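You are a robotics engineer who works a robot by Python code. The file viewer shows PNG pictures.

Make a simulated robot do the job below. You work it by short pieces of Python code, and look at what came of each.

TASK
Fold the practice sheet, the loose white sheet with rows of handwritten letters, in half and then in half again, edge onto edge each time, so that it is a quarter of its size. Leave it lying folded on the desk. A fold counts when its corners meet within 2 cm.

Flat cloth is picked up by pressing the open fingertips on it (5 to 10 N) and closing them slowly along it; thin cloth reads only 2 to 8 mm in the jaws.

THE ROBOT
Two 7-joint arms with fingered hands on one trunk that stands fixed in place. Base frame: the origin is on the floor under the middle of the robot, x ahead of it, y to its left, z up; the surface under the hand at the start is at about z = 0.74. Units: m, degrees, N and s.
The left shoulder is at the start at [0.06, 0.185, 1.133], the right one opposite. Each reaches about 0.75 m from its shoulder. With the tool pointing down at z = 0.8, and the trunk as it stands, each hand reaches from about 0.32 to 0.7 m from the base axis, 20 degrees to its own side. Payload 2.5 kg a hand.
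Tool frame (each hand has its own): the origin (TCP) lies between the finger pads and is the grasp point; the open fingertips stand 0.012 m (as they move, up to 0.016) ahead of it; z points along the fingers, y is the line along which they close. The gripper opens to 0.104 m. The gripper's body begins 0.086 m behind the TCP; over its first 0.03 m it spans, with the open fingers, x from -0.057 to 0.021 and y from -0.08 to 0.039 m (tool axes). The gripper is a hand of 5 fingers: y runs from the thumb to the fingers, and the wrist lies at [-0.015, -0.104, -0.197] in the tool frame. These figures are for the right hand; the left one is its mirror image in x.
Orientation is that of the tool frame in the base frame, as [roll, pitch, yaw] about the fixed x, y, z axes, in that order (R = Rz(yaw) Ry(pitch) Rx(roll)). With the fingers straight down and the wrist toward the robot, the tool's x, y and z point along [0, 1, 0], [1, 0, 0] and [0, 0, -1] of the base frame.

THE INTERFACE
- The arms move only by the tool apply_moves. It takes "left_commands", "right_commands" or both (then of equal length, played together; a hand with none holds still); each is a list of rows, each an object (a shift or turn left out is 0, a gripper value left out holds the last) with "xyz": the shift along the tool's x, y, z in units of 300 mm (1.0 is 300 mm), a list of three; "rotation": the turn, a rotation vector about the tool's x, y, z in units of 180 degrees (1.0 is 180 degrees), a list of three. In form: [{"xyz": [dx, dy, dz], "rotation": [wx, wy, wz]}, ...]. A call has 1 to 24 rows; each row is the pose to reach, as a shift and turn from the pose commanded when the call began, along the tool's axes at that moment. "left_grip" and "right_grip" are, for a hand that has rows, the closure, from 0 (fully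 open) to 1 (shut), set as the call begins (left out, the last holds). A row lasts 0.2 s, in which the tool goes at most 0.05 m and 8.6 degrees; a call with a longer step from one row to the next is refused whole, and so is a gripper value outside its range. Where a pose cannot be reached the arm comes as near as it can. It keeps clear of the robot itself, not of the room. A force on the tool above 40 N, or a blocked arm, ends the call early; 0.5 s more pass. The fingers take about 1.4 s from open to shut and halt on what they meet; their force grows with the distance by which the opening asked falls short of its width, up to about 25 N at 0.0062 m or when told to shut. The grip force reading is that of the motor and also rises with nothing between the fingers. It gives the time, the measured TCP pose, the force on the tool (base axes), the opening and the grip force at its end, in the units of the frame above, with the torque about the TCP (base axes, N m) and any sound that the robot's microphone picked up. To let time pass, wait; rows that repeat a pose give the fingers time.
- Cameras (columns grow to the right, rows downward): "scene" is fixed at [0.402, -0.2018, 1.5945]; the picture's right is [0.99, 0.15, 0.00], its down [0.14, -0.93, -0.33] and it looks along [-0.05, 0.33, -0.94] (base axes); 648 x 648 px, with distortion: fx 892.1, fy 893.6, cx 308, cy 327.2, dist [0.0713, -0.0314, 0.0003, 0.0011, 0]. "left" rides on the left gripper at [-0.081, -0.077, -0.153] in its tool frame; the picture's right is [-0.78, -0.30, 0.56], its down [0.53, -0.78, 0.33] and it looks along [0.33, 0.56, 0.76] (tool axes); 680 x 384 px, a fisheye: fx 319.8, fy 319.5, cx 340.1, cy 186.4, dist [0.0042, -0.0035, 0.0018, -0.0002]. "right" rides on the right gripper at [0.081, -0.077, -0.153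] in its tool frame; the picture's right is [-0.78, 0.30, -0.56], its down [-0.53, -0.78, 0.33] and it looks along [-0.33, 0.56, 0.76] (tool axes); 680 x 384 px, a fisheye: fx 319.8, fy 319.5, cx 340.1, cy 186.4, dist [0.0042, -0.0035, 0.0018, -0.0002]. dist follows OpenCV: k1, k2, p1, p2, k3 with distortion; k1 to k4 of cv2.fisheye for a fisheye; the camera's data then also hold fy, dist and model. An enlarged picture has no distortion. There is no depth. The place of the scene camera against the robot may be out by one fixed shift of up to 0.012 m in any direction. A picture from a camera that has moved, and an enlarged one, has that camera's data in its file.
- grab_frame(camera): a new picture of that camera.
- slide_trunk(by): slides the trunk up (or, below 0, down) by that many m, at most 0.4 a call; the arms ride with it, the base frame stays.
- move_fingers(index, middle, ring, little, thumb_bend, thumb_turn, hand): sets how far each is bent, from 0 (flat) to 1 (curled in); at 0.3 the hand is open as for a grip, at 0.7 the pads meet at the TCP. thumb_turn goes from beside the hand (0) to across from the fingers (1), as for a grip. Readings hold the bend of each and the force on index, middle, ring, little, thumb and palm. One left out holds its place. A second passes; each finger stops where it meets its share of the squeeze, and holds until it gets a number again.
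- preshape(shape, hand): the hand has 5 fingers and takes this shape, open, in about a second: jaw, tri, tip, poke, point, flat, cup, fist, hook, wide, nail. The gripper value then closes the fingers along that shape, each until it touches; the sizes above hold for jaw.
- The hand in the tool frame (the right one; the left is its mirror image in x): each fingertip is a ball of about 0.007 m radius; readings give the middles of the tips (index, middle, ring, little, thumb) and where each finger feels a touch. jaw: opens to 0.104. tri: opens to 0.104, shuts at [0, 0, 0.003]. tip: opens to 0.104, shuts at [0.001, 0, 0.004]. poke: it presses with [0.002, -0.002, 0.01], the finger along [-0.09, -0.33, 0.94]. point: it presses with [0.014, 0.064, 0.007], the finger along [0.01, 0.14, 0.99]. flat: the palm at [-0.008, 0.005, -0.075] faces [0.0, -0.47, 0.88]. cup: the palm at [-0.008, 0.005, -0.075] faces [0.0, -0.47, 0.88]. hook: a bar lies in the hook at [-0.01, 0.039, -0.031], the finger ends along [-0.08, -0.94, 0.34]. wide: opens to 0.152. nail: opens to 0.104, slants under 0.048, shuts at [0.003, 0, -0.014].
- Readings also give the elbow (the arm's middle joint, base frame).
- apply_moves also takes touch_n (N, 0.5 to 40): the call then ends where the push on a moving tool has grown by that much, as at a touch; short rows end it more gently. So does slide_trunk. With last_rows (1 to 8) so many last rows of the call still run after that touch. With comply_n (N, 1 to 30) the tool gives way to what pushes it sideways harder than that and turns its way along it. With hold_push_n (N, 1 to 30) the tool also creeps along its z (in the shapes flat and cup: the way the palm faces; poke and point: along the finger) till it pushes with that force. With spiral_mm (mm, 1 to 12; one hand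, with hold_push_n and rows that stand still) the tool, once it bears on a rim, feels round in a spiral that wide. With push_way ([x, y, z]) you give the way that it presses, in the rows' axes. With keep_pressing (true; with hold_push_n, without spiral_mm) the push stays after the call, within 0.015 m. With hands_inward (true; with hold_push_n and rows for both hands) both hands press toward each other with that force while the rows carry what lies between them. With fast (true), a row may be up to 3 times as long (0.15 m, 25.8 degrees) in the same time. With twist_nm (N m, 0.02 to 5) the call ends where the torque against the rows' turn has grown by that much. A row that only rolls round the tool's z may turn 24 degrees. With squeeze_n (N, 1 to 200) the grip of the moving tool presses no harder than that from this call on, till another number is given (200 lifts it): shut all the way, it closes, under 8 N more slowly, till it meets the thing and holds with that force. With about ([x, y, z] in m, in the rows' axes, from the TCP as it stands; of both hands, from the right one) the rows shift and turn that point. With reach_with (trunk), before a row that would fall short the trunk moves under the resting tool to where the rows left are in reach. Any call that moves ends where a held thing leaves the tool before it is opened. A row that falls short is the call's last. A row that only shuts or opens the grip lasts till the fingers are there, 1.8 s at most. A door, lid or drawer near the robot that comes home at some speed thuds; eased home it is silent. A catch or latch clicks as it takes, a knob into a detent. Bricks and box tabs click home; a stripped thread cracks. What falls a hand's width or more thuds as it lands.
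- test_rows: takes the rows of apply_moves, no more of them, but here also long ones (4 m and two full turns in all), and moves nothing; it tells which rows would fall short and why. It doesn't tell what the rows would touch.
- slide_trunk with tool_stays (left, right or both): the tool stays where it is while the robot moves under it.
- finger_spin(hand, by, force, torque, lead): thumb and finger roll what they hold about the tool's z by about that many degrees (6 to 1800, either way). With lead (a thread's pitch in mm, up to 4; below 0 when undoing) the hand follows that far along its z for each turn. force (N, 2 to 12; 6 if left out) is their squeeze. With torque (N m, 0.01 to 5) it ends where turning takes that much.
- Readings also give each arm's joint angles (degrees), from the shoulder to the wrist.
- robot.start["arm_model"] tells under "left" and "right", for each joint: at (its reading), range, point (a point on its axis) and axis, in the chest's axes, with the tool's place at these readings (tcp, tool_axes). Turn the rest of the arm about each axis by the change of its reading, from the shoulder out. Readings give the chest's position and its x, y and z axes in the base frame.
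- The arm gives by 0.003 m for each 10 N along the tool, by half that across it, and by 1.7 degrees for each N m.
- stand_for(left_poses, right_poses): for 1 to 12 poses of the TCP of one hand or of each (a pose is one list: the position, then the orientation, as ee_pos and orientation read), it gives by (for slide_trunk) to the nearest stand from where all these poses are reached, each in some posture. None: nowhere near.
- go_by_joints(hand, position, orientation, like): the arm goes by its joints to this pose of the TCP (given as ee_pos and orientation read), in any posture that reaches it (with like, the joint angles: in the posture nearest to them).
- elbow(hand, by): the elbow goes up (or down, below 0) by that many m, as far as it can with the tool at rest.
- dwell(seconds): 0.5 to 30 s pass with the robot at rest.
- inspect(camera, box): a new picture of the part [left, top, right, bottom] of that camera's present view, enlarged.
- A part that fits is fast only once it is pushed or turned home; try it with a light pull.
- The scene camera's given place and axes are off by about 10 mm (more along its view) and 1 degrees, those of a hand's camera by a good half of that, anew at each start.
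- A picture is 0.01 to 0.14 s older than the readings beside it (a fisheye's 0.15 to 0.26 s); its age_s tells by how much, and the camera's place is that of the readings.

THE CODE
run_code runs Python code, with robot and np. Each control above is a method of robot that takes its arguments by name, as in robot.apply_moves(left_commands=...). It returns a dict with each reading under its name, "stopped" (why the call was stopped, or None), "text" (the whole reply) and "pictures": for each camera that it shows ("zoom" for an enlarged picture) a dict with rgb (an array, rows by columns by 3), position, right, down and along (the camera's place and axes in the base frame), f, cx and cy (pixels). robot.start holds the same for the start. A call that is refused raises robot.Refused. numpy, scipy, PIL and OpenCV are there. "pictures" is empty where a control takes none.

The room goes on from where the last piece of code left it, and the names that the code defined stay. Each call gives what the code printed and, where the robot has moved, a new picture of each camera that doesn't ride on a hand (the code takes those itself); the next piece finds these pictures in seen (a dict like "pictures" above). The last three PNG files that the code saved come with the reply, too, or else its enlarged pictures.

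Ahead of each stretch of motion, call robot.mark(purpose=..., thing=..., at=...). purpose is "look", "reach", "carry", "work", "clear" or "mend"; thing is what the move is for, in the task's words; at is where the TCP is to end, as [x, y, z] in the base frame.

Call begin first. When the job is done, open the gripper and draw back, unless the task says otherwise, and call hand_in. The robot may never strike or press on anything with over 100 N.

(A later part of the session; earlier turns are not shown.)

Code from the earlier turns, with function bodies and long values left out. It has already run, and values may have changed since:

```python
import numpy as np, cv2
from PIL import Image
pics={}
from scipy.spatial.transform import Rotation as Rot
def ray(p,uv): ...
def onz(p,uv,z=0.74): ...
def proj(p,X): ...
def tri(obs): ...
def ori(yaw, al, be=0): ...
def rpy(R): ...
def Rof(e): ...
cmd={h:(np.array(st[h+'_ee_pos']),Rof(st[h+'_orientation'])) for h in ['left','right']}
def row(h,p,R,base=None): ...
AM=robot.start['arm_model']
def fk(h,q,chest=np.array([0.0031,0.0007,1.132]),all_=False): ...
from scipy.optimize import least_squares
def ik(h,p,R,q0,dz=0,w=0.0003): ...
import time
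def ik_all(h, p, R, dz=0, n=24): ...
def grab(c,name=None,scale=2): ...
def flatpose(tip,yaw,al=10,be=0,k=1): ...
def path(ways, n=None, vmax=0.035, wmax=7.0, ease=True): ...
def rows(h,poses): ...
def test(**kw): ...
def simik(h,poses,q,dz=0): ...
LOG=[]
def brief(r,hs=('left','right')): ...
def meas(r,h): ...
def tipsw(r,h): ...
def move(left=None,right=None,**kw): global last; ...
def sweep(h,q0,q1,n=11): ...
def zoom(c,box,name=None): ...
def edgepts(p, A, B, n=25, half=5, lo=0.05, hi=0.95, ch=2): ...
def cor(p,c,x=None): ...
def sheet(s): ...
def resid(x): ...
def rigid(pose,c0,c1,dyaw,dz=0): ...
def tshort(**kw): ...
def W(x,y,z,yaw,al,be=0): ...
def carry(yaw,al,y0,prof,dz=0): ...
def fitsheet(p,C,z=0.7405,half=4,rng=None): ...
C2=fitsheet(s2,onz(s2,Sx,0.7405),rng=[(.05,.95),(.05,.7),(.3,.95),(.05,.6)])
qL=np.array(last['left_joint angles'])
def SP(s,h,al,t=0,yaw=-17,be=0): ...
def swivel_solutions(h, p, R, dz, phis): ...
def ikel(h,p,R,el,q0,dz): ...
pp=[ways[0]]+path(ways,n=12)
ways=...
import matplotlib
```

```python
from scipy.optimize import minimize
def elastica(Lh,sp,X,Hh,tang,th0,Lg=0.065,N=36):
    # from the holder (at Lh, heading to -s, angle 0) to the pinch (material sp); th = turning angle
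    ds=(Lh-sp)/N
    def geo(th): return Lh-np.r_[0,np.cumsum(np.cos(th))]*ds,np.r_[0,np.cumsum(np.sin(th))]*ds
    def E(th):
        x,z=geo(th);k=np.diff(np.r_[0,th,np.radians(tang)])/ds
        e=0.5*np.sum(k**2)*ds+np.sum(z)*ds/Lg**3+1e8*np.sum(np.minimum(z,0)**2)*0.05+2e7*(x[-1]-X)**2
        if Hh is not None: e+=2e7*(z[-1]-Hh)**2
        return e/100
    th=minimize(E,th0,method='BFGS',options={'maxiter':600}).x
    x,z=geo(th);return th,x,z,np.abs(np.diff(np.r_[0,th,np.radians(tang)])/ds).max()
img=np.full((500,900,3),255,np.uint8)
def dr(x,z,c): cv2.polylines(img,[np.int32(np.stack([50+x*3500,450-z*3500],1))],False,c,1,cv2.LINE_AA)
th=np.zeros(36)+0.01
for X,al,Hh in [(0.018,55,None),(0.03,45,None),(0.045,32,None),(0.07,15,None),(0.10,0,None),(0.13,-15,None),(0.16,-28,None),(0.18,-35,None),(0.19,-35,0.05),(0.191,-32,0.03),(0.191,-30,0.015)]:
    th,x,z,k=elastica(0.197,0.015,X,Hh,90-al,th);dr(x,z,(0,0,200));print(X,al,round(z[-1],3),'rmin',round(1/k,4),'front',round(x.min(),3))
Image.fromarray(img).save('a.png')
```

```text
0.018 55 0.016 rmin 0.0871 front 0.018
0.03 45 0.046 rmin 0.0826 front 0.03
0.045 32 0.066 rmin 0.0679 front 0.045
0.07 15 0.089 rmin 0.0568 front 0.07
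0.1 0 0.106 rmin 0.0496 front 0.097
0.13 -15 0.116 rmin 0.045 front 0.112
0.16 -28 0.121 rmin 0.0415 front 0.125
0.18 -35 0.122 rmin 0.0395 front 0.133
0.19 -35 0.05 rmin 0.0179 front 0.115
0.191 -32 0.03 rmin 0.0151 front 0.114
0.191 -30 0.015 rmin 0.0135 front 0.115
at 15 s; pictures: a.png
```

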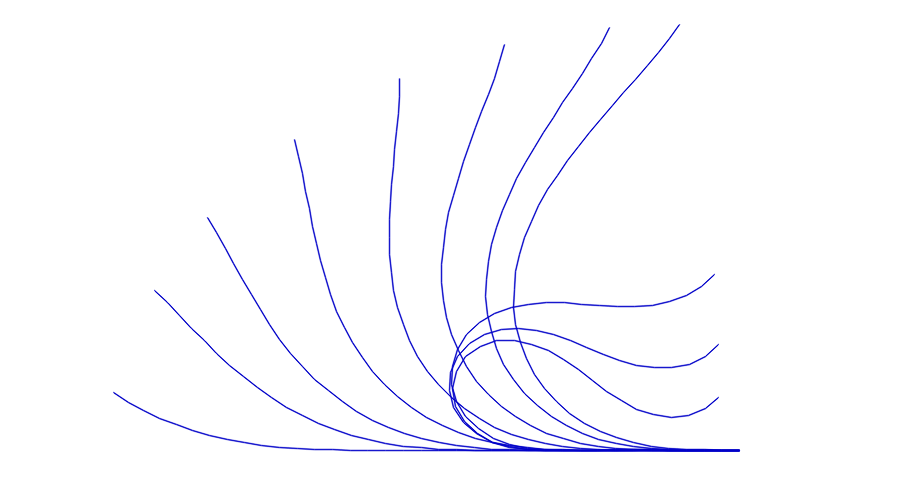

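```python
def carry1(dz=0,be=-8,dy=0):
    ways=[SP(0.015,0.010,57),SP(0.03,0.043,46,0,-17+dy*.6,be*.6),SP(0.05,0.066,31,0,-17+dy,be),SP(0.10,0.092,0,0,-17+dy/2,be/2),SP(0.155,0.085,-25),SP(0.185,0.05,-35)]
    return [(p-[0,0,dz],R) for p,R in ways]
for dz in [0,0.04,0.06,0.08]:
  for be,dy in [(-8,0),(-6,-6),(-12,-8)]:
    ways=carry1(dz,be,dy)
    pre=SP(0.0,0.02-dz,55)
    print(dz,be,dy,tshort(left=path([cmd['left'],pre],n=4)+[ways[0]]+path(ways,n=16),right=path([cmd['right'],(cmd['right'][0]-[0,0,dz+1e-4],cmd['right'][1])],n=4)+[(cmd['right'][0]-[0,0,dz],cmd['right'][1])]*17)[:160])
```

```text
0 -8 0 left hand would fall short: row 12, 13, 14, 15, 16, 17, 18, 19, 20, 21 (row 12: joint 4 at its end (1 is at the shoulder); short by 0.012 m and 6.0 degrees; ano
0 -6 -6 left hand would fall short: row 12, 13, 14, 15, 16, 17, 18, 19, 20, 21 (row 12: joint 4 at its end (1 is at the shoulder); short by 0.011 m and 6.0 degrees; ano
0 -12 -8 left hand would fall short: row 12, 13, 14, 15, 16, 17, 18, 19, 20, 21 (row 12: joint 4 at its end (1 is at the shoulder); short by 0.006 m and 3.0 degrees; ano
0.04 -8 0 left hand would fall short: row 14 (row 14: the arm would meet the robot's body; short by 0.011 m and 6.0 degrees; another posture of the arm reaches the last p
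0.04 -6 -6 every row is in reach
0.04 -12 -8 every row is in reach
0.06 -8 0 every row is in reach
0.06 -6 -6 every row is in reach
0.06 -12 -8 every row is in reach
0.08 -8 0 every row is in reach
0.08 -6 -6 every row is in reach
0.08 -12 -8 every row is in reach
at 15 s; pictures: scene
```

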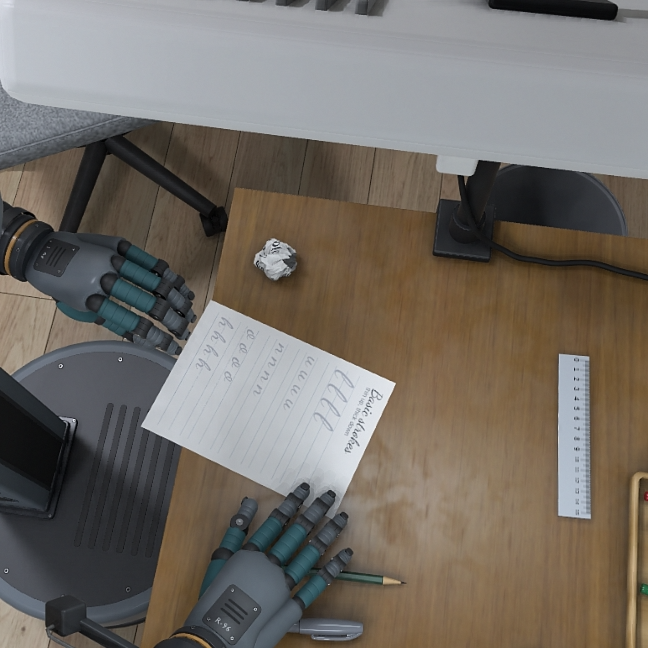

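```python
robot.mark(purpose='reach',thing='practice sheet',at=list(map(float,SP(0.015,0.004,57)[0])))
r=robot.slide_trunk(by=0.06,tool_stays='both');last=r;LOG.append(r);brief(r);print(tipsw(r,'right'))
print(cmd['left'][0],cmd['right'][0])
time.sleep(0.3)
s3=cor(grab('scene'),'scene')
C3=fitsheet(s3,C2,rng=[(.05,.95),(.05,.7),(.3,.95),(.05,.6)]);print(C3,C3-C2)
```

```text
t 16.9 stopped None
left [0.2012, 0.0479, 0.7948] [127.9, 0.0, 72.0] F [0.3, 0.3, 0.6] T [0.03, -0.01, -0.01] w 0.0463 g 0.1 ff [0.0, 0.1, 0.0, 0.1, 0.0, 0.0] q [-57.3, 2.6, -13.6, 100.2, -11.6, 44.7, -1.8]
right [0.3191, -0.1532, 0.7126] [172.3, -0.4, 151.0] F [-0.2, -1.4, 2.7] T [0.31, -0.2, -0.07] w 0.0 g 0.0 ff [0.1, 0.0, 0.1, 0.0, 0.1, 0.0] q [21.2, 60.0, -71.2, 98.2, -89.4, 15.3, 127.5]
['chest position: [0.0013, -0.0011, 1.1905]']
[[ 0.3541 -0.0669  0.7503]
 [ 0.3772 -0.0692  0.7467]
 [ 0.3919 -0.0873  0.7492]
 [ 0.4007 -0.1187  0.7581]
 [ 0.3086 -0.0903  0.7669]]
[0.2   0.047 0.795] [ 0.3178 -0.1543  0.7115]
[[ 0.2277  0.1171  0.7405]
 [ 0.4295  0.0567  0.7405]
 [ 0.3869 -0.0854  0.7405]
 [ 0.1862 -0.0255  0.7405]] [[-0.0008  0.0004  0.    ]
 [-0.0008  0.001   0.    ]
 [-0.0006  0.0009  0.    ]
 [-0.0007  0.0004  0.    ]]
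at 17 s; pictures: scene
```

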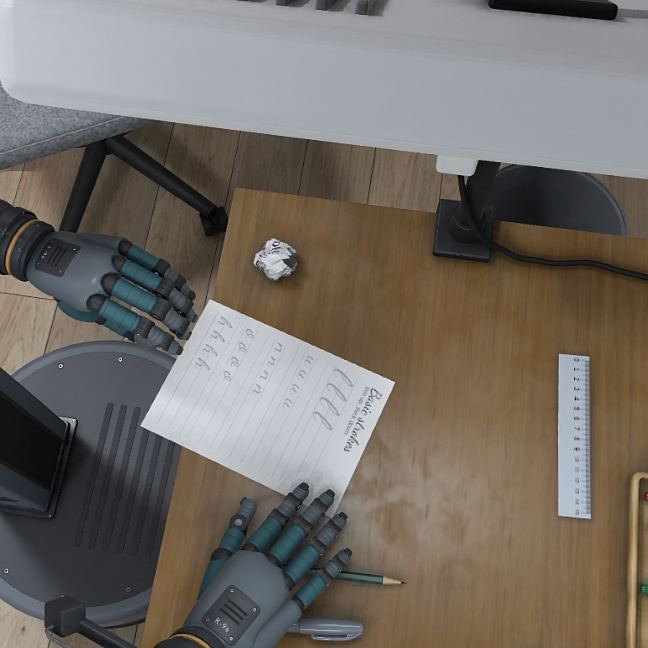

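```python
nm=(C3[0]+C3[3])/2;u=(C3[1]-C3[0]+C3[2]-C3[3]);u/=np.linalg.norm(u);v=np.array([-u[1],u[0],0])
lp=path([cmd['left'],SP(0.0,0.02,56,-0.001),SP(0.015,0.004,59,-0.002)],n=6)
t=tshort(left=lp);print(t)
if t.startswith('every'):
    robot.mark(purpose='reach',thing='practice sheet',at=list(map(float,lp[-1][0])))
    r=move(left=lp);tp=tipsw(r,'left');print(tp);print('s,t,h',np.stack([(tp-nm)@u,(tp-nm)@v,tp[:,2]-0.74],1))
    time.sleep(0.3)
    grab('left','l.png');a=zoom('left',[270,150,450,330],'a.png')
```

```text
every row is in reach
t 19.2 stopped None
left [0.2211, 0.0414, 0.7438] [121.0, 0.1, 73.0] F [-0.9, 0.4, 0.4] T [0.0, 0.03, 0.02] w 0.0463 g 0.1 ff [0.0, 0.1, 0.0, 0.0, 0.1, 0.0] q [-39.9, 3.9, -19.9, 73.5, -0.3, 61.7, -9.5]
right [0.3193, -0.153, 0.7127] [172.4, -0.3, 151.0] F [-0.1, -1.0, 4.6] T [0.34, -0.18, -0.02] w 0.0 g 0.2 ff [0.0, 0.0, 0.2, 0.0, 0.0, 0.0] q [21.2, 59.8, -71.2, 97.9, -89.1, 15.4, 127.0]
["left joints allow a turn about the tool's z of: [280.0, -20.0]", 'chest position: [0.0014, -0.0001, 1.193]']
[[0.2375 0.03   0.7676]
 [0.2428 0.0463 0.7678]
 [0.2445 0.0625 0.7708]
 [0.2387 0.0798 0.7784]
 [0.2082 0.046  0.7155]]
s,t,h [[ 0.0337 -0.0064  0.0276]
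 [ 0.0342  0.0108  0.0278]
 [ 0.0312  0.0268  0.0308]
 [ 0.0207  0.0417  0.0384]
 [ 0.0011  0.0006 -0.0245]]
at 19 s; pictures: scene, l.png, a.png
```

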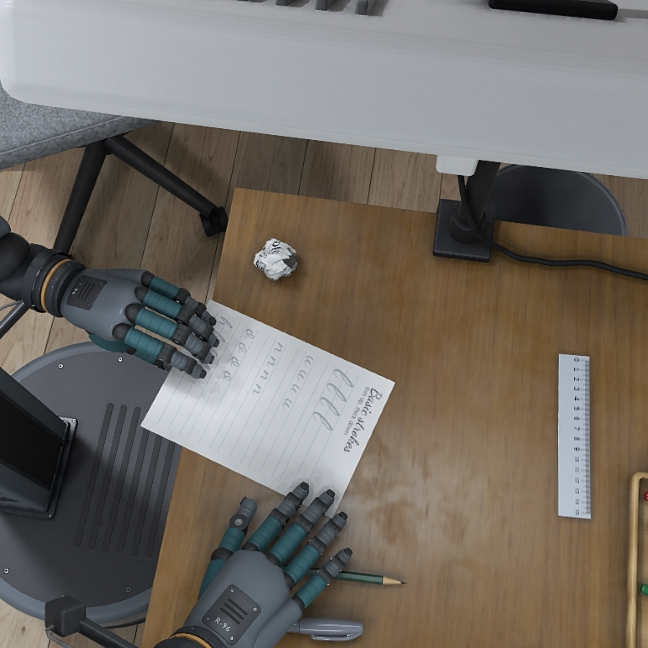

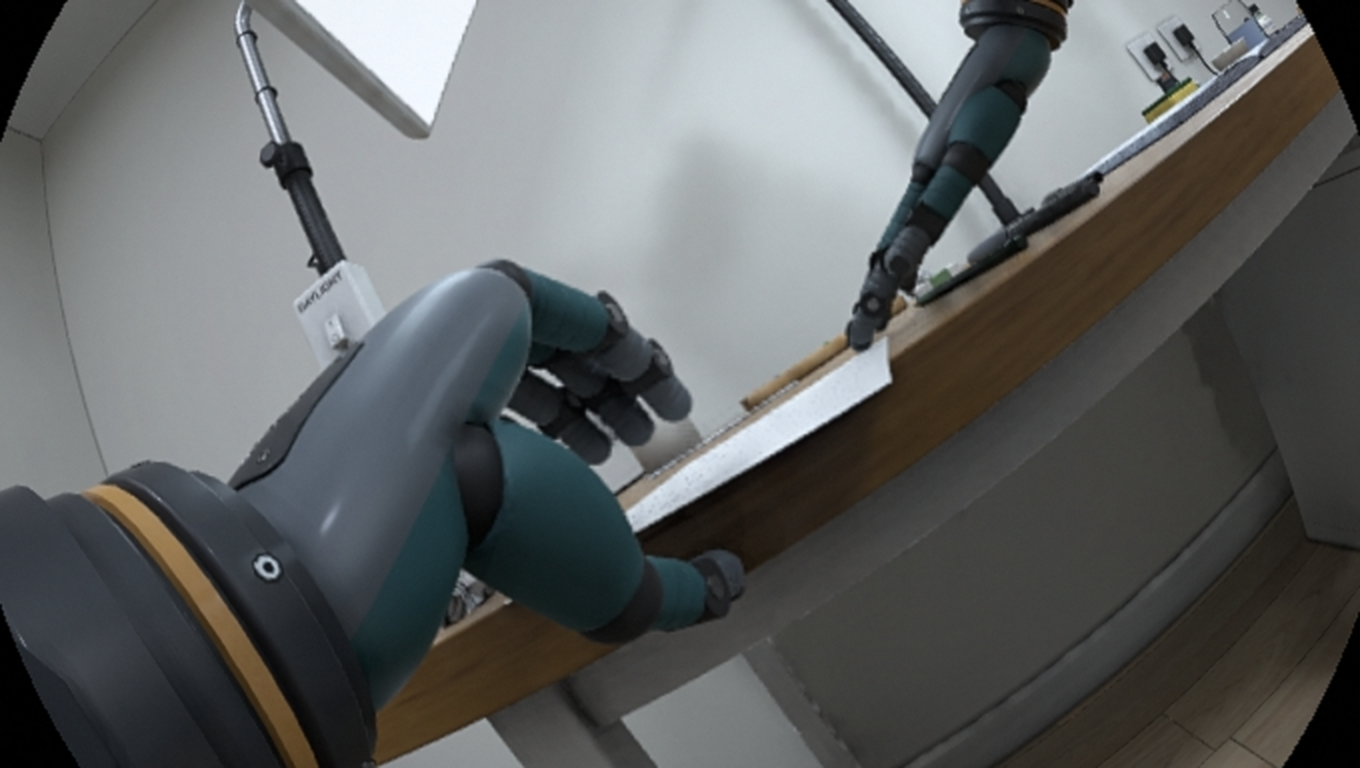

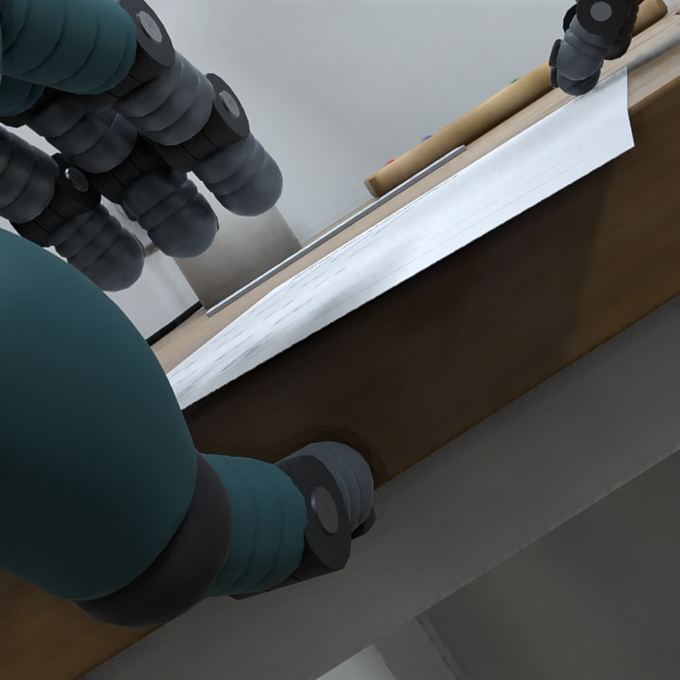

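```python
lp=[SP(0.015,h,59,-0.002) for h in [0.004,0.005,0.007,0.009,0.010,0.010]]
robot.mark(purpose='reach',thing='practice sheet',at=list(map(float,lp[-1][0])))
r=move(left=lp,left_grip=1.0,squeeze_n=10)
def sth(X): X=np.atleast_2d(X);return np.stack([(X-nm)@u,(X-nm)@v,X[:,2]-0.74],1)
print(r['left_fingertips'],r['left_bend']);print(sth(tipsw(r,'left')))
print([l for l in r['text'].split('\n') if 'touch' in l])
time.sleep(0.3)
pics['l3']=grab('left','l.png');zl3=zoom('left',[270,150,450,330],'a.png');zs3=zoom('scene',[100,270,260,430],'b.png');r3=r
```

```text
t 22.3 stopped None
left [0.2204, 0.0415, 0.7495] [120.9, 0.1, 72.9] F [0.5, -0.6, 1.1] T [0.0, -0.04, -0.01] w 0.0002 g 10.1 ff [0.2, 0.1, 0.0, 0.0, 0.0, 0.1] q [-41.0, 4.2, -19.9, 75.6, -0.4, 60.7, -9.6]
right [0.3192, -0.1531, 0.7124] [172.5, -0.3, 151.1] F [0.5, 0.8, 3.2] T [0.21, -0.16, 0.0] w 0.0 g 0.0 ff [0.1, 0.1, 0.0, 0.0, 0.0, 0.0] q [21.3, 59.7, -71.3, 97.9, -89.4, 15.5, 127.2]
["left joints allow a turn about the tool's z of: [270.0, -20.0]", 'chest position: [0.0014, 0.0, 1.193]']
[[-0.0085, 0.0045, 0.0051], [0.0108, 0.0048, 0.0056], [0.028, 0.0, -0.0003], [0.0413, 0.0027, -0.0121], [-0.0006, -0.007, 0.0043]] [0.67, 0.69, 0.72, 0.72, 0.32, 1.0]
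[[ 0.0207 -0.0088  0.0108]
 [ 0.0214  0.0105  0.0107]
 [ 0.0141  0.0278  0.0096]
 [ 0.0054  0.0411  0.018 ]
 [ 0.0142 -0.0009  0.0013]]
[]
at 22 s; pictures: scene, l.png, a.png, b.png
```

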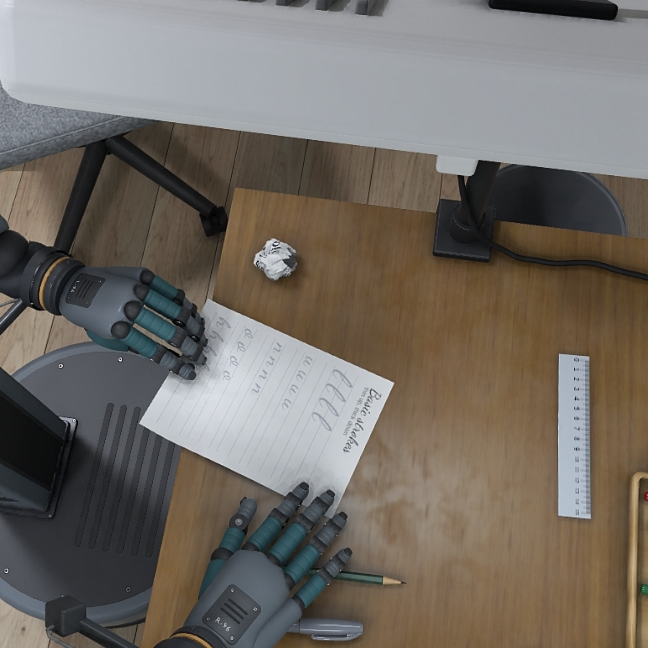

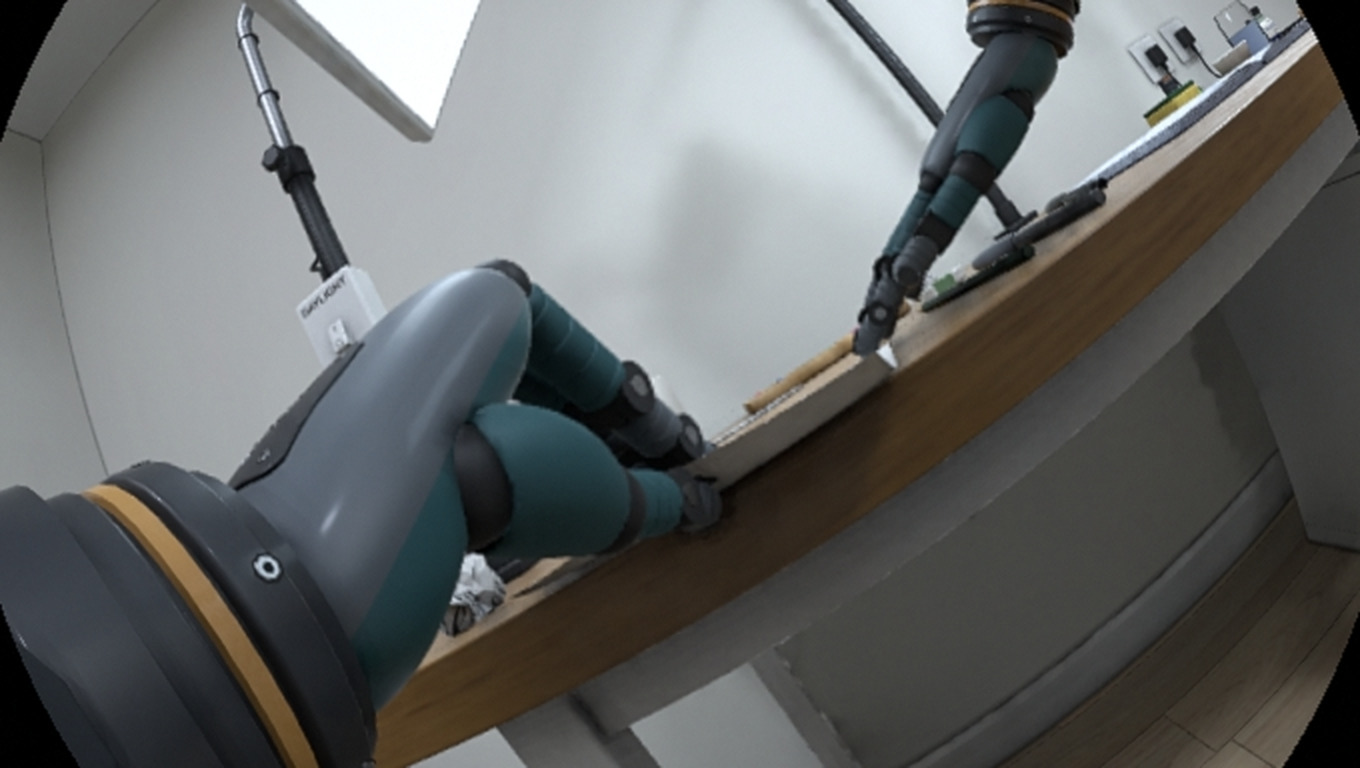

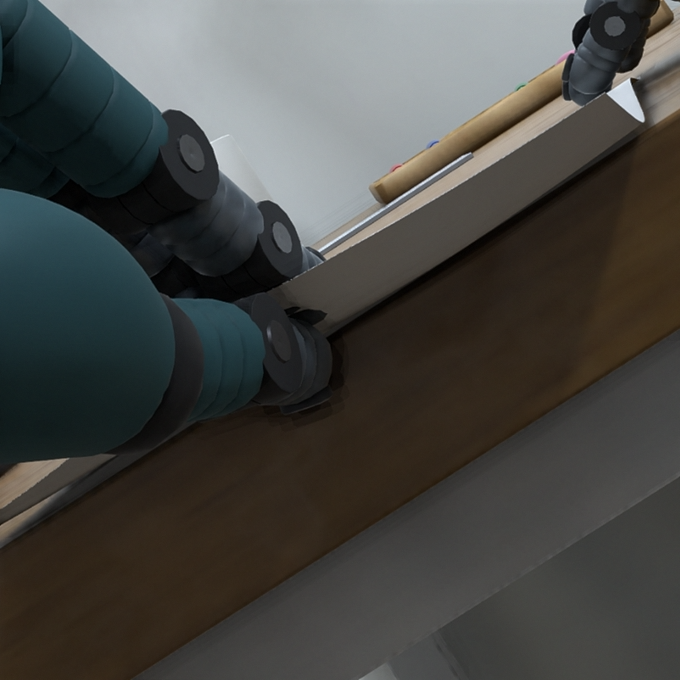

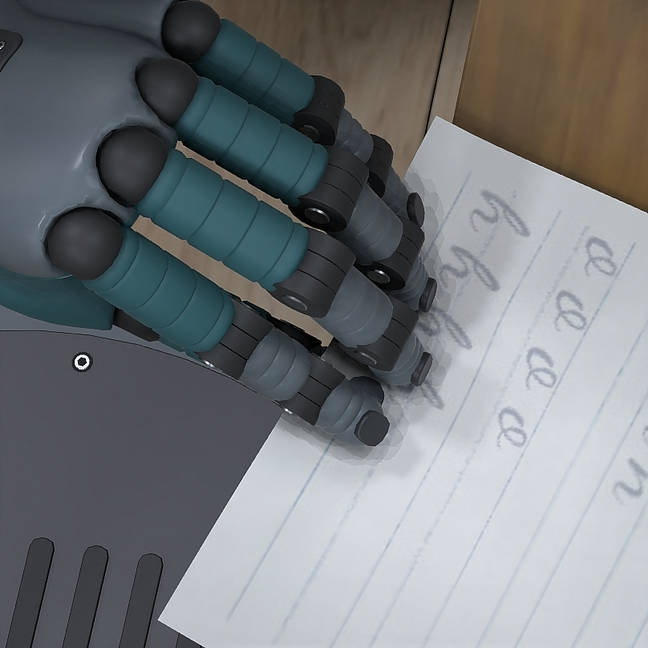

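```python
ways=[cmd['left'],SP(0.03,0.043,46,-0.002,-20.6,-3.6),SP(0.05,0.066,31,-0.002,-23,-6),SP(0.10,0.092,0,-0.002,-20,-3),SP(0.155,0.085,-25,-0.002),SP(0.185,0.05,-35,-0.002)]
full=path(ways,n=22,ease=False)
t=tshort(left=full);print(t)
print(np.round(sth(np.array([p for p,R in full])),3).tolist())
if t.startswith('every'):
    robot.mark(purpose='work',thing='practice sheet',at=list(map(float,SP(0.19,0.015,-30)[0])))
    r=move(left=full[:13]);print(r['left_elbow'])
    time.sleep(0.3)
    grab('left','l.png');grab('right','r.png')
```

```text
every row is in reach
[[0.019, -0.002, 0.022], [0.024, -0.002, 0.032], [0.029, -0.002, 0.041], [0.034, -0.002, 0.049], [0.039, -0.002, 0.056], [0.045, -0.002, 0.062], [0.051, -0.002, 0.067], [0.058, -0.002, 0.072], [0.064, -0.002, 0.077], [0.071, -0.002, 0.082], [0.078, -0.002, 0.086], [0.085, -0.002, 0.089], [0.093, -0.002, 0.091], [0.101, -0.002, 0.092], [0.109, -0.002, 0.092], [0.118, -0.002, 0.091], [0.127, -0.002, 0.09], [0.137, -0.002, 0.089], [0.147, -0.002, 0.087], [0.158, -0.002, 0.083], [0.171, -0.002, 0.07], [0.185, -0.002, 0.05]]
t 25.4 stopped None
left [0.2958, 0.02, 0.8298] [175.8, 3.6, 69.2] F [-1.5, 0.4, -1.2] T [-0.02, -0.01, 0.04] w 0.0002 g 9.8 ff [0.0, 0.0, 0.1, 0.0, 0.0, 0.0] q [-21.8, 4.5, -29.4, 134.5, -8.2, -71.6, 6.6]
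right [0.3203, -0.153, 0.7132] [172.3, -0.4, 151.1] F [0.7, 0.3, 3.1] T [0.23, -0.17, -0.02] w 0.0 g 0.1 ff [0.1, 0.1, 0.0, 0.0, 0.0, 0.0] q [21.1, 59.8, -71.2, 98.0, -89.2, 15.3, 127.0]
["left joints allow a turn about the tool's z of: [300.0, -10.0]", 'chest position: [0.0017, -0.0018, 1.1925]']
[-0.0216, 0.1955, 0.937]
at 25 s; pictures: scene, l.png, r.png
```

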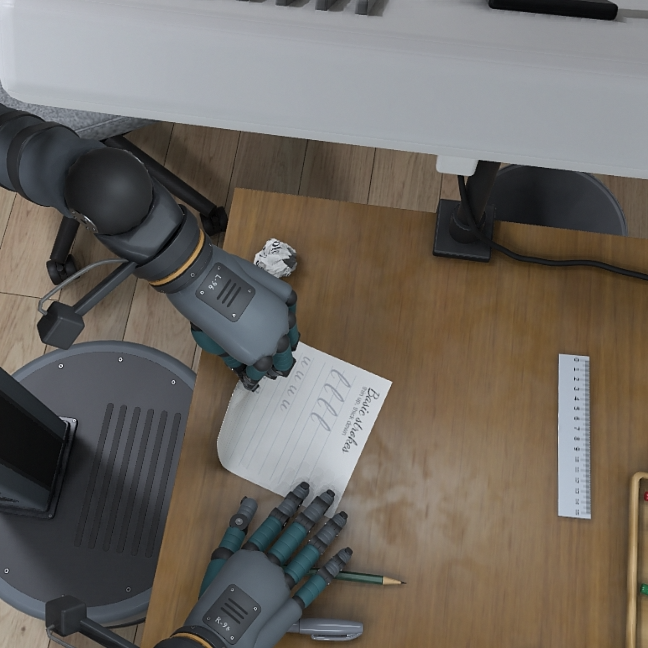

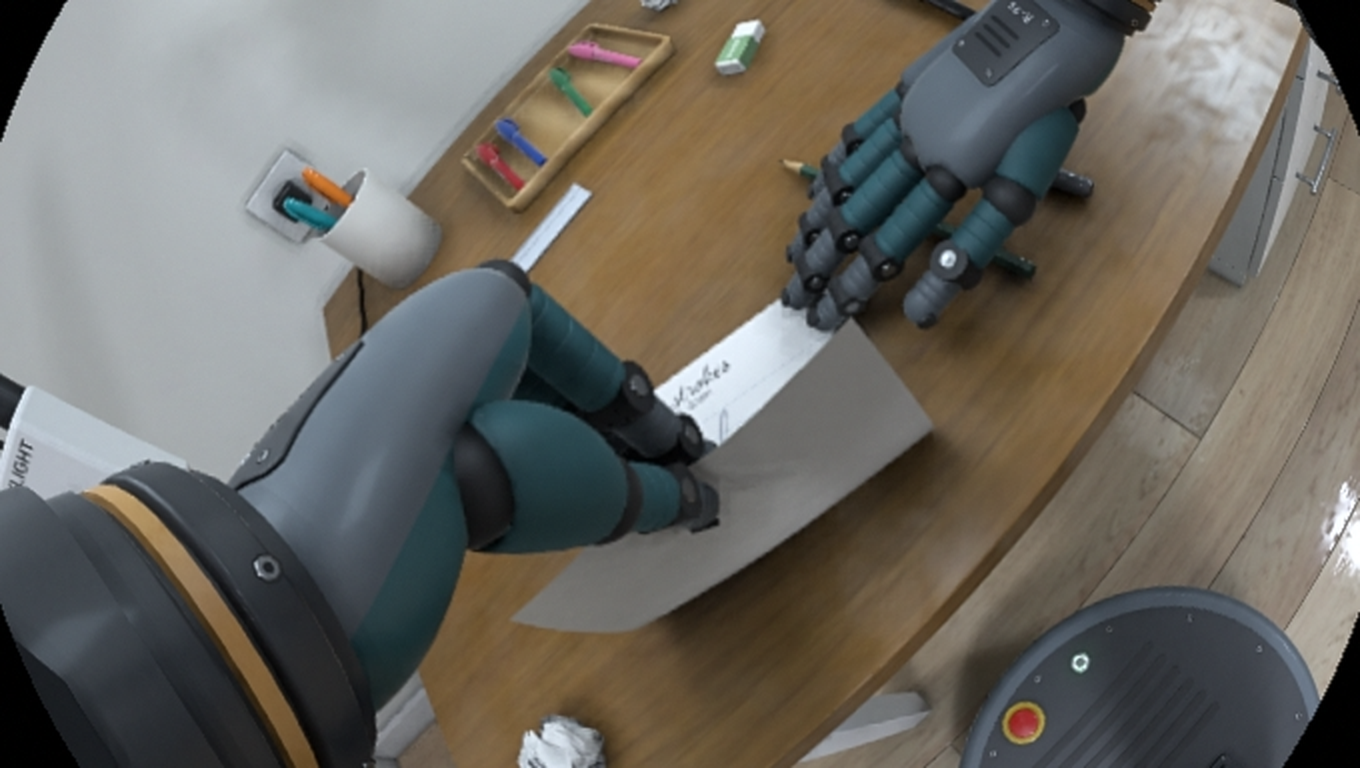

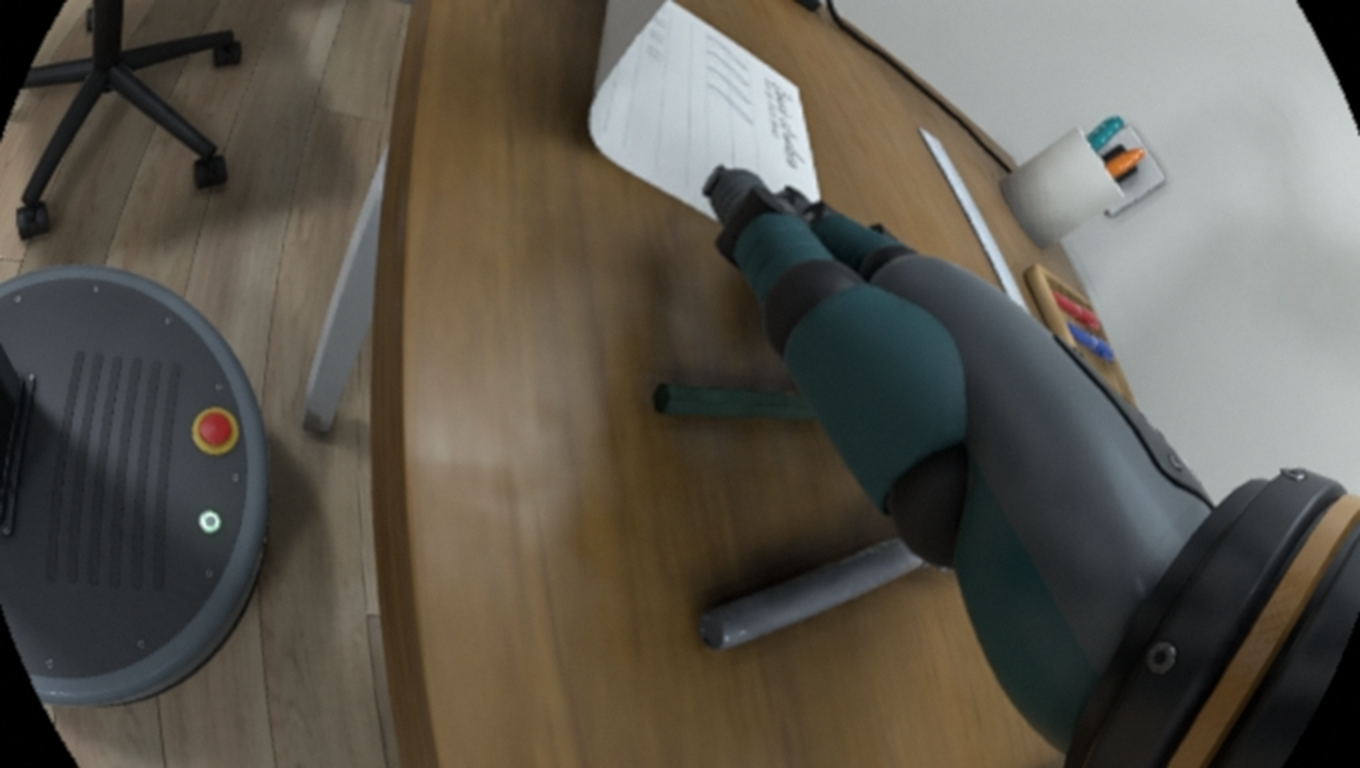

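```python
r4=last
l4=cor(grab('left'),'left');s4=cor(grab('scene'),'scene');rr4=cor(grab('right'),'right')
zs=zoom('scene',[190,320,410,540],'a.png');zl=zoom('left',[280,160,400,280],'b.png')
PL,RL=meas(r4,'left')
def onplane(p,uv,P0,n):
    d=ray(p,uv);t=((P0-p['position'])@n)/(d@n);return p['position']+t[:,None]*d
X,e=tri([(l4,np.array([852,318])/2-.25),(rr4,np.array([670,1])/2-.25)]);print('NR',X,e,(X-PL)@RL,sth(X))
print('NL on y=0',(onplane(l4,np.array([[513,621]])/2-.25,PL,RL[:,1])-PL)@RL)
P3,R3=meas(r3,'left');z3=cor(zl3,'left')
for nmz,uv,xx in [('DIP',[283,238],-0.016),('PIP',[191,153],-0.017),('thumbIP',[279,340],-0.009)]:
    print(nmz,(onplane(z3,[uv],P3+R3[:,0]*xx,R3[:,0])-P3)@R3)
print(r4['left_fingertips'])
print(sth(onz(s4,[[392,381]],0.7405)), sth(C3))
```

```text
NR [ 0.2902 -0.0568  0.8018] [np.float64(0.015726893307199796), np.float64(0.015726893307199837)] [-0.0719  0.0196  0.0341] [[ 0.1091 -0.0745  0.0618]]
NL on y=0 [[0.1131 0.     0.0305]]
DIP [[-0.016   0.0059 -0.0094]]
PIP [[-0.017   0.0142 -0.0334]]
thumbIP [[-0.009  -0.0104 -0.0099]]
[[-0.0085, 0.0045, 0.0051], [0.0108, 0.0048, 0.0056], [0.028, 0.0, -0.0003], [0.0413, 0.0027, -0.0121], [-0.0009, -0.0058, 0.0056]]
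[[0.2071 0.0737 0.0005]] [[-0.0005  0.0743  0.0005]
 [ 0.2101  0.0742  0.0005]
 [ 0.2099 -0.0742  0.0005]
 [ 0.0005 -0.0743  0.0005]]
at 25 s; pictures: a.png, b.png
```

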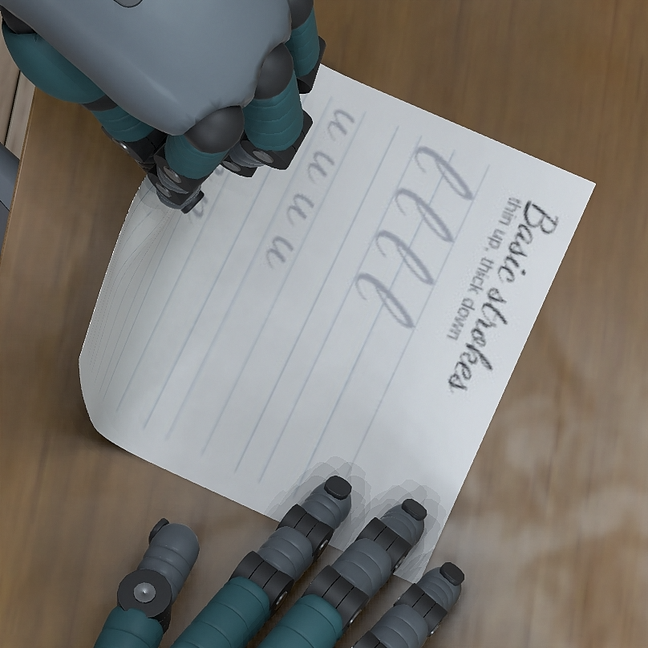

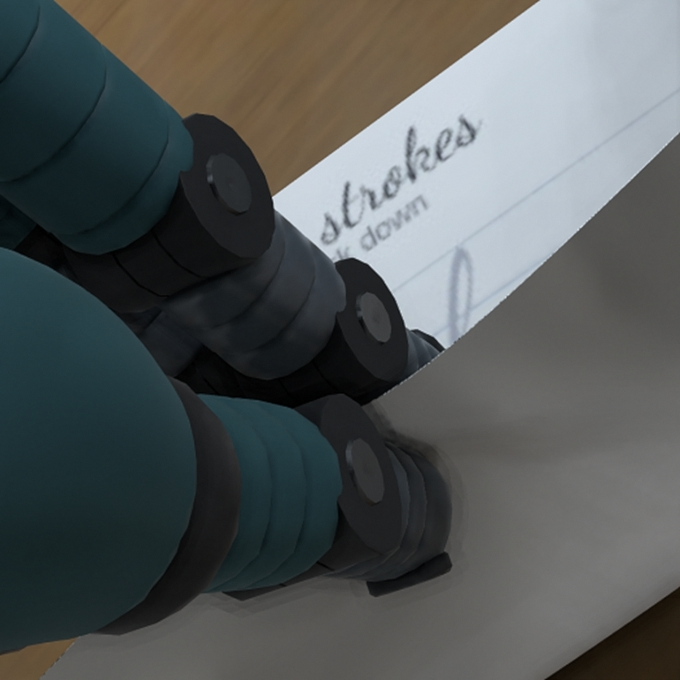

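```python
X,e=tri([(l4,np.array([852,318])/2-.25),(cor(zs,'scene'),[80,358])]);print('NR',X,e,(X-PL)@RL,sth(X))
for xx in [0.068,0.074]: print('NL',(onplane(l4,np.array([[513,621]])/2-.25,PL+RL[:,0]*xx,RL[:,0])-PL)@RL)
ways=[cmd['left'],SP(0.15,0.09,-26,-0.002),SP(0.178,0.062,-42,-0.002),SP(0.188,0.035,-47,-0.002)]
lp=path(ways,n=11)
print(tshort(left=lp+[SP(0.19,0.014,-45,-0.002)]))
q=simik('left',lp,np.array(last['left_joint angles']),0.06)
```

```text
NR [ 0.2809 -0.0516  0.8434] [np.float64(0.00023962095378658426), np.float64(0.00023962095378657417)] [-0.0729  0.0121 -0.0081] [[ 0.0987 -0.0721  0.1034]]
NL [[ 0.068  -0.0187 -0.0133]]
NL [[ 0.074  -0.0162 -0.0075]]
every row is in reach
[0.302 0.015 0.831] [-17.   1. -30. 132.  -9. -80.   6.] 0.0 0.0 [-0.    0.18  0.93]
[0.31  0.013 0.831] [-12.  -3. -30. 129.  -9. -86.   6.] 0.0 0.0 [0.02 0.16 0.92]
[0.319 0.01  0.831] [ -6.  -6. -29. 125. -10. -93.   5.] 0.0 0.0 [0.05 0.15 0.92]
[0.328 0.007 0.831] [ -1.  -9. -28. 119. -10. -99.   5.] 0.0 0.0 [0.07 0.14 0.93]
[0.338 0.005 0.831] [   5.  -12.  -27.  112.  -11. -104.    5.] 0.0 0.0 [0.1  0.12 0.93]
[0.348 0.002 0.83 ] [  11.  -14.  -25.  104.  -10. -108.    5.] 0.0 0.0 [0.13 0.11 0.94]
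[ 0.357 -0.001  0.828] [  17.  -16.  -23.   95.  -10. -110.    5.] 0.0 0.0 [0.15 0.1  0.95]
[ 0.366 -0.004  0.819] [  22.  -18.  -20.   85.   -9. -110.    5.] 0.0 0.0 [0.17 0.1  0.96]
[ 0.373 -0.006  0.808] [  27.  -19.  -18.   74.   -7. -109.    6.] 0.1 0.0 [0.19 0.09 0.97]
[ 0.381 -0.008  0.794] [  32.  -19.  -16.   63.   -6. -106.    6.] 0.1 0.0 [0.21 0.09 0.99]
[ 0.387 -0.01   0.775] [  37.  -20.  -15.   49.   -5. -100.    7.] 0.1 0.0 [0.23 0.09 1.  ]
at 25 s; pictures: scene
```

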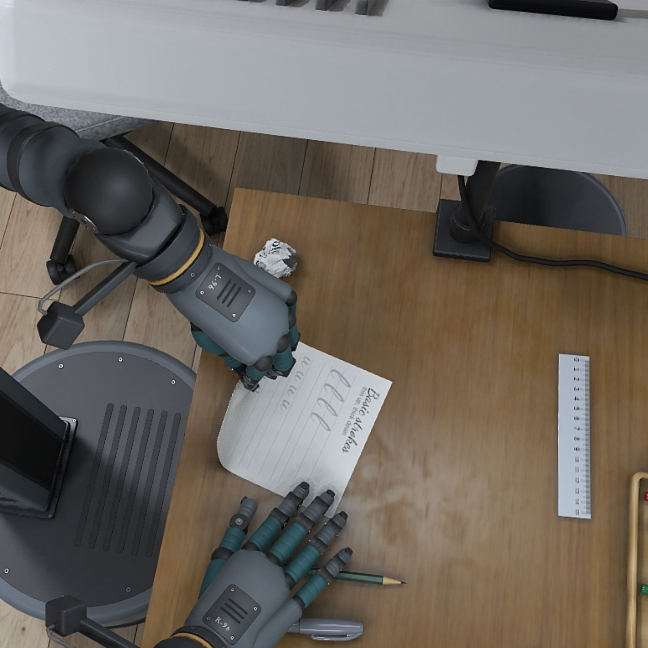

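```python
def SPz(s,h,al,t=0,yaw=-16,roll=0,be=0):
    p,R=SP(s,h,al,t,yaw,be);return p,R@Rot.from_euler('z',roll,degrees=True).as_matrix()
ways=[cmd['left'],SPz(0.15,0.09,-25,-0.001,-16.5,6),SPz(0.18,0.063,-40,-0.001,-16,9),SPz(0.192,0.035,-45,-0.001,-16,10)]
lp=path(ways,n=12)
print(sth(lp[-1][0]+np.array([[-0.0729,0.0121,-0.0081],[0.074,-0.0162,-0.0075]])@lp[-1][1].T))
t=tshort(left=lp+[SPz(0.196,0.014,-45,-0.001,-16,10)]);print(t)
if t.startswith('every'):
    robot.mark(purpose='work',thing='practice sheet',at=list(map(float,SP(0.196,0.015,-45)[0])))
    r=move(left=lp);print(r['left_elbow']);print(sth(tipsw(r,'left')))
    time.sleep(0.3)
    l5=cor(grab('left','l.png'),'left');rr5=cor(grab('right','r.png'),'right');zs=cor(zoom('scene',[220,320,440,540],'a.png'),'scene')
```

```text
[[ 0.198  -0.0748  0.0413]
 [ 0.1943  0.0747  0.0425]]
every row is in reach
t 28.4 stopped None
left [0.3899, -0.0088, 0.7747] [-135.7, 7.2, 66.8] F [1.1, -0.1, 1.3] T [-0.04, -0.05, 0.04] w 0.0002 g 9.9 ff [0.0, 0.0, 0.0, 0.2, 0.0, 0.0] q [43.9, -3.0, -47.0, 53.6, 37.6, -93.8, 14.8]
right [0.3201, -0.1531, 0.7132] [172.3, -0.4, 151.1] F [-0.3, -0.4, 3.4] T [0.29, -0.21, 0.0] w 0.0 g 0.1 ff [0.0, 0.0, 0.1, 0.0, 0.1, 0.1] q [20.9, 59.8, -71.2, 98.0, -89.0, 15.0, 126.6]
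["left joints allow a turn about the tool's z of: [40.0, -40.0]", 'chest position: [0.0047, -0.0009, 1.1946]']
[0.2575, 0.1548, 1.0109]
[[ 0.1895 -0.0091  0.029 ]
 [ 0.1915  0.0098  0.026 ]
 [ 0.1943  0.0277  0.0314]
 [ 0.206   0.0404  0.0362]
 [ 0.1833  0.0008  0.0358]]
at 29 s; pictures: scene, l.png, r.png, a.png
```

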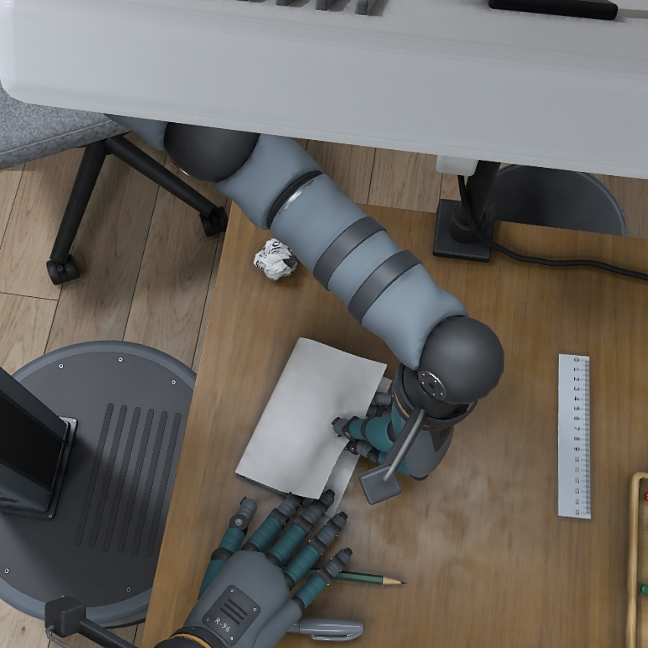

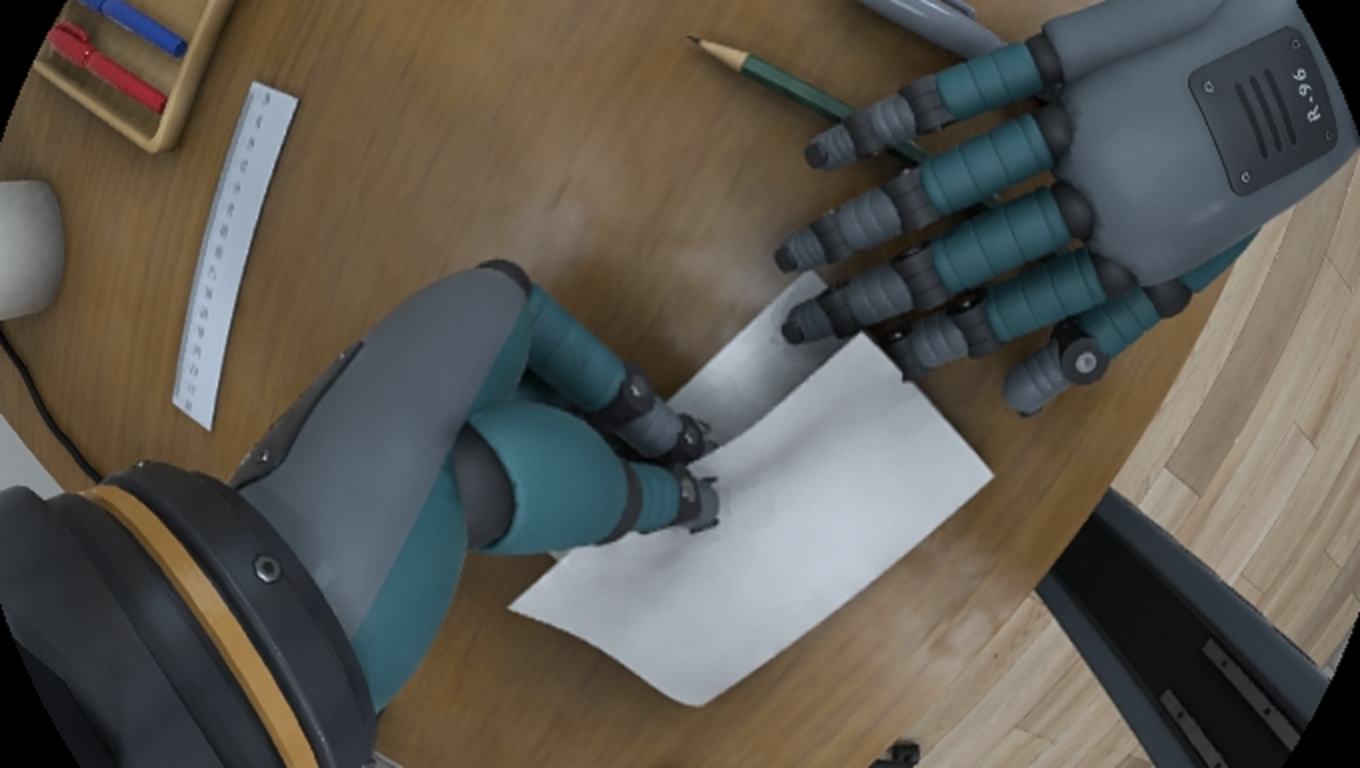

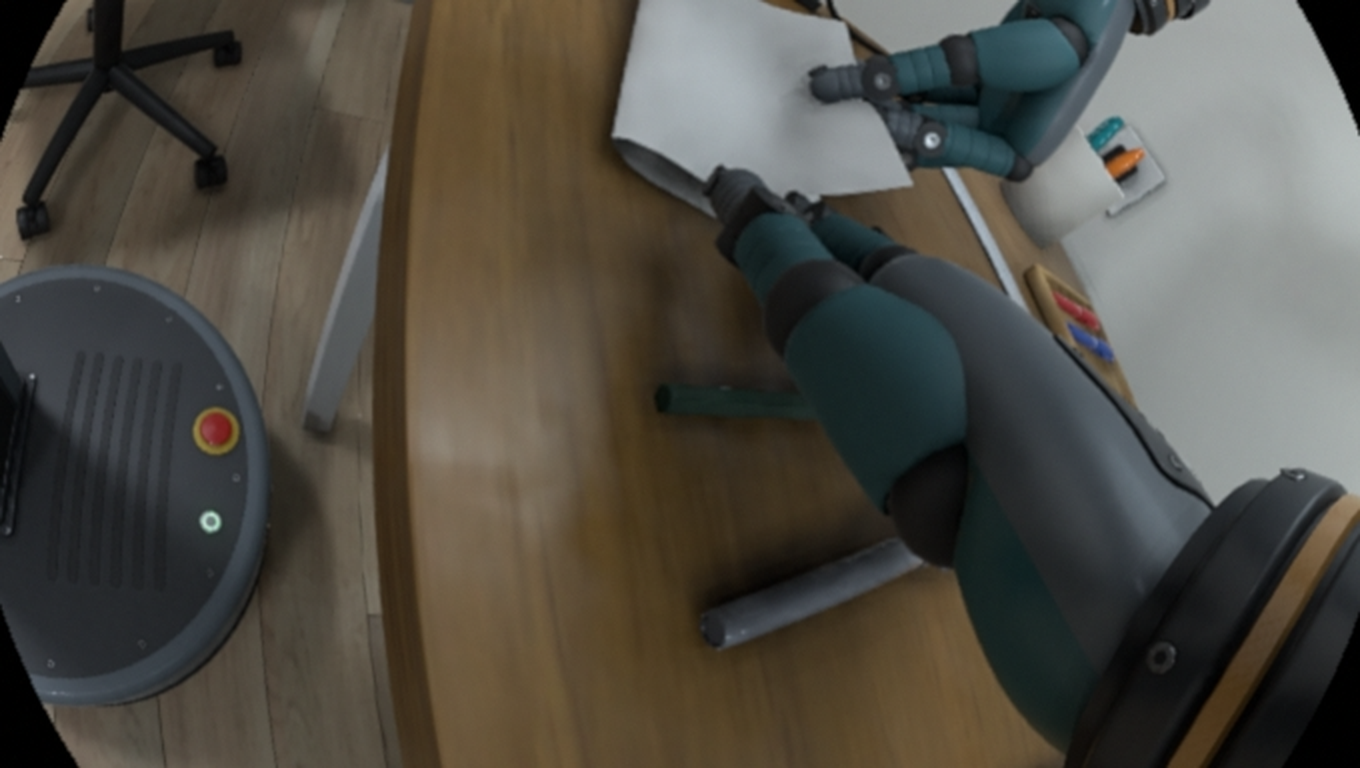

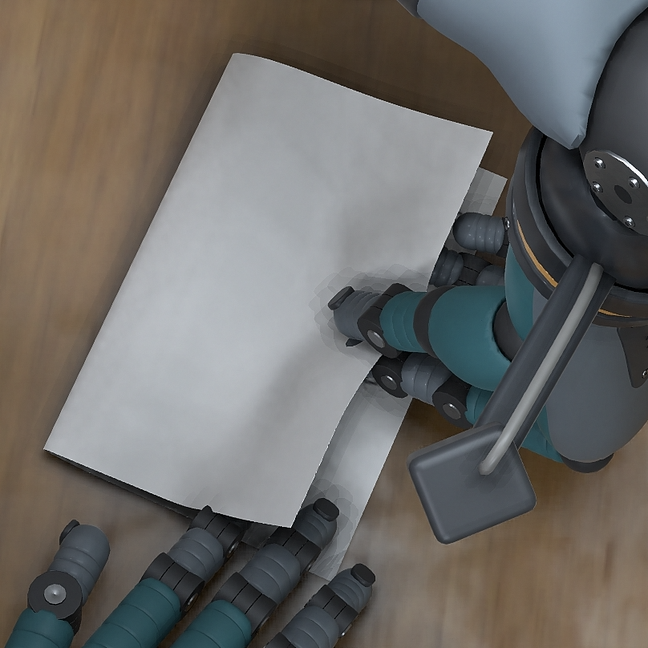

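```python
def T(name,obs):
    X,e=tri(obs);print(name,np.round(sth(X)[0]*1000,1),np.round(np.array(e)*1000,1));return X
h2=lambda a,b: np.array([a,b])/2-.25
T('top R',[(zs,[291,528]),(l5,h2(862,332)),(rr5,h2(914,186))])
T('top L',[(zs,[493,132]),(l5,h2(508,608)),(rr5,h2(843,20))])
T('fold R',[(zs,[44,451]),(l5,h2(994,475)),(rr5,h2(612,136))])
T('fold L',[(zs,[234,55]),(l5,h2(697,706))])
print('low R',sth(onz(zs,[[329,580]],0.7405)),sth(onz(l5,[h2(808,270)],0.7405)))
print('low L',sth(onz(zs,[[507,178]],0.7405)),sth(onz(l5,[h2(551,553)],0.7405)))
a=zoom('right',[285,20,405,140],'a.png');zr=cor(a,'right')
a=zoom('left',[230,230,384,384],'b.png')
a=zoom('left',[370,110,520,260],'c.png')
```

```text
top R [194.8 -71.   50.3] [0.3 0.4 0.7]
top L [198.3  72.9  45. ] [0.7 1.6 1.9]
fold R [108.  -76.5   7.3] [0.5 1.1 1.6]
fold L [106.3  72.7  11.3] [1.3 1.3]
low R [[ 0.2094 -0.0737  0.0005]] [[ 0.2104 -0.0731  0.0005]]
low L [[0.2068 0.0746 0.0005]] [[0.1954 0.0712 0.0005]]
at 29 s; pictures: a.png, b.png, c.png
```

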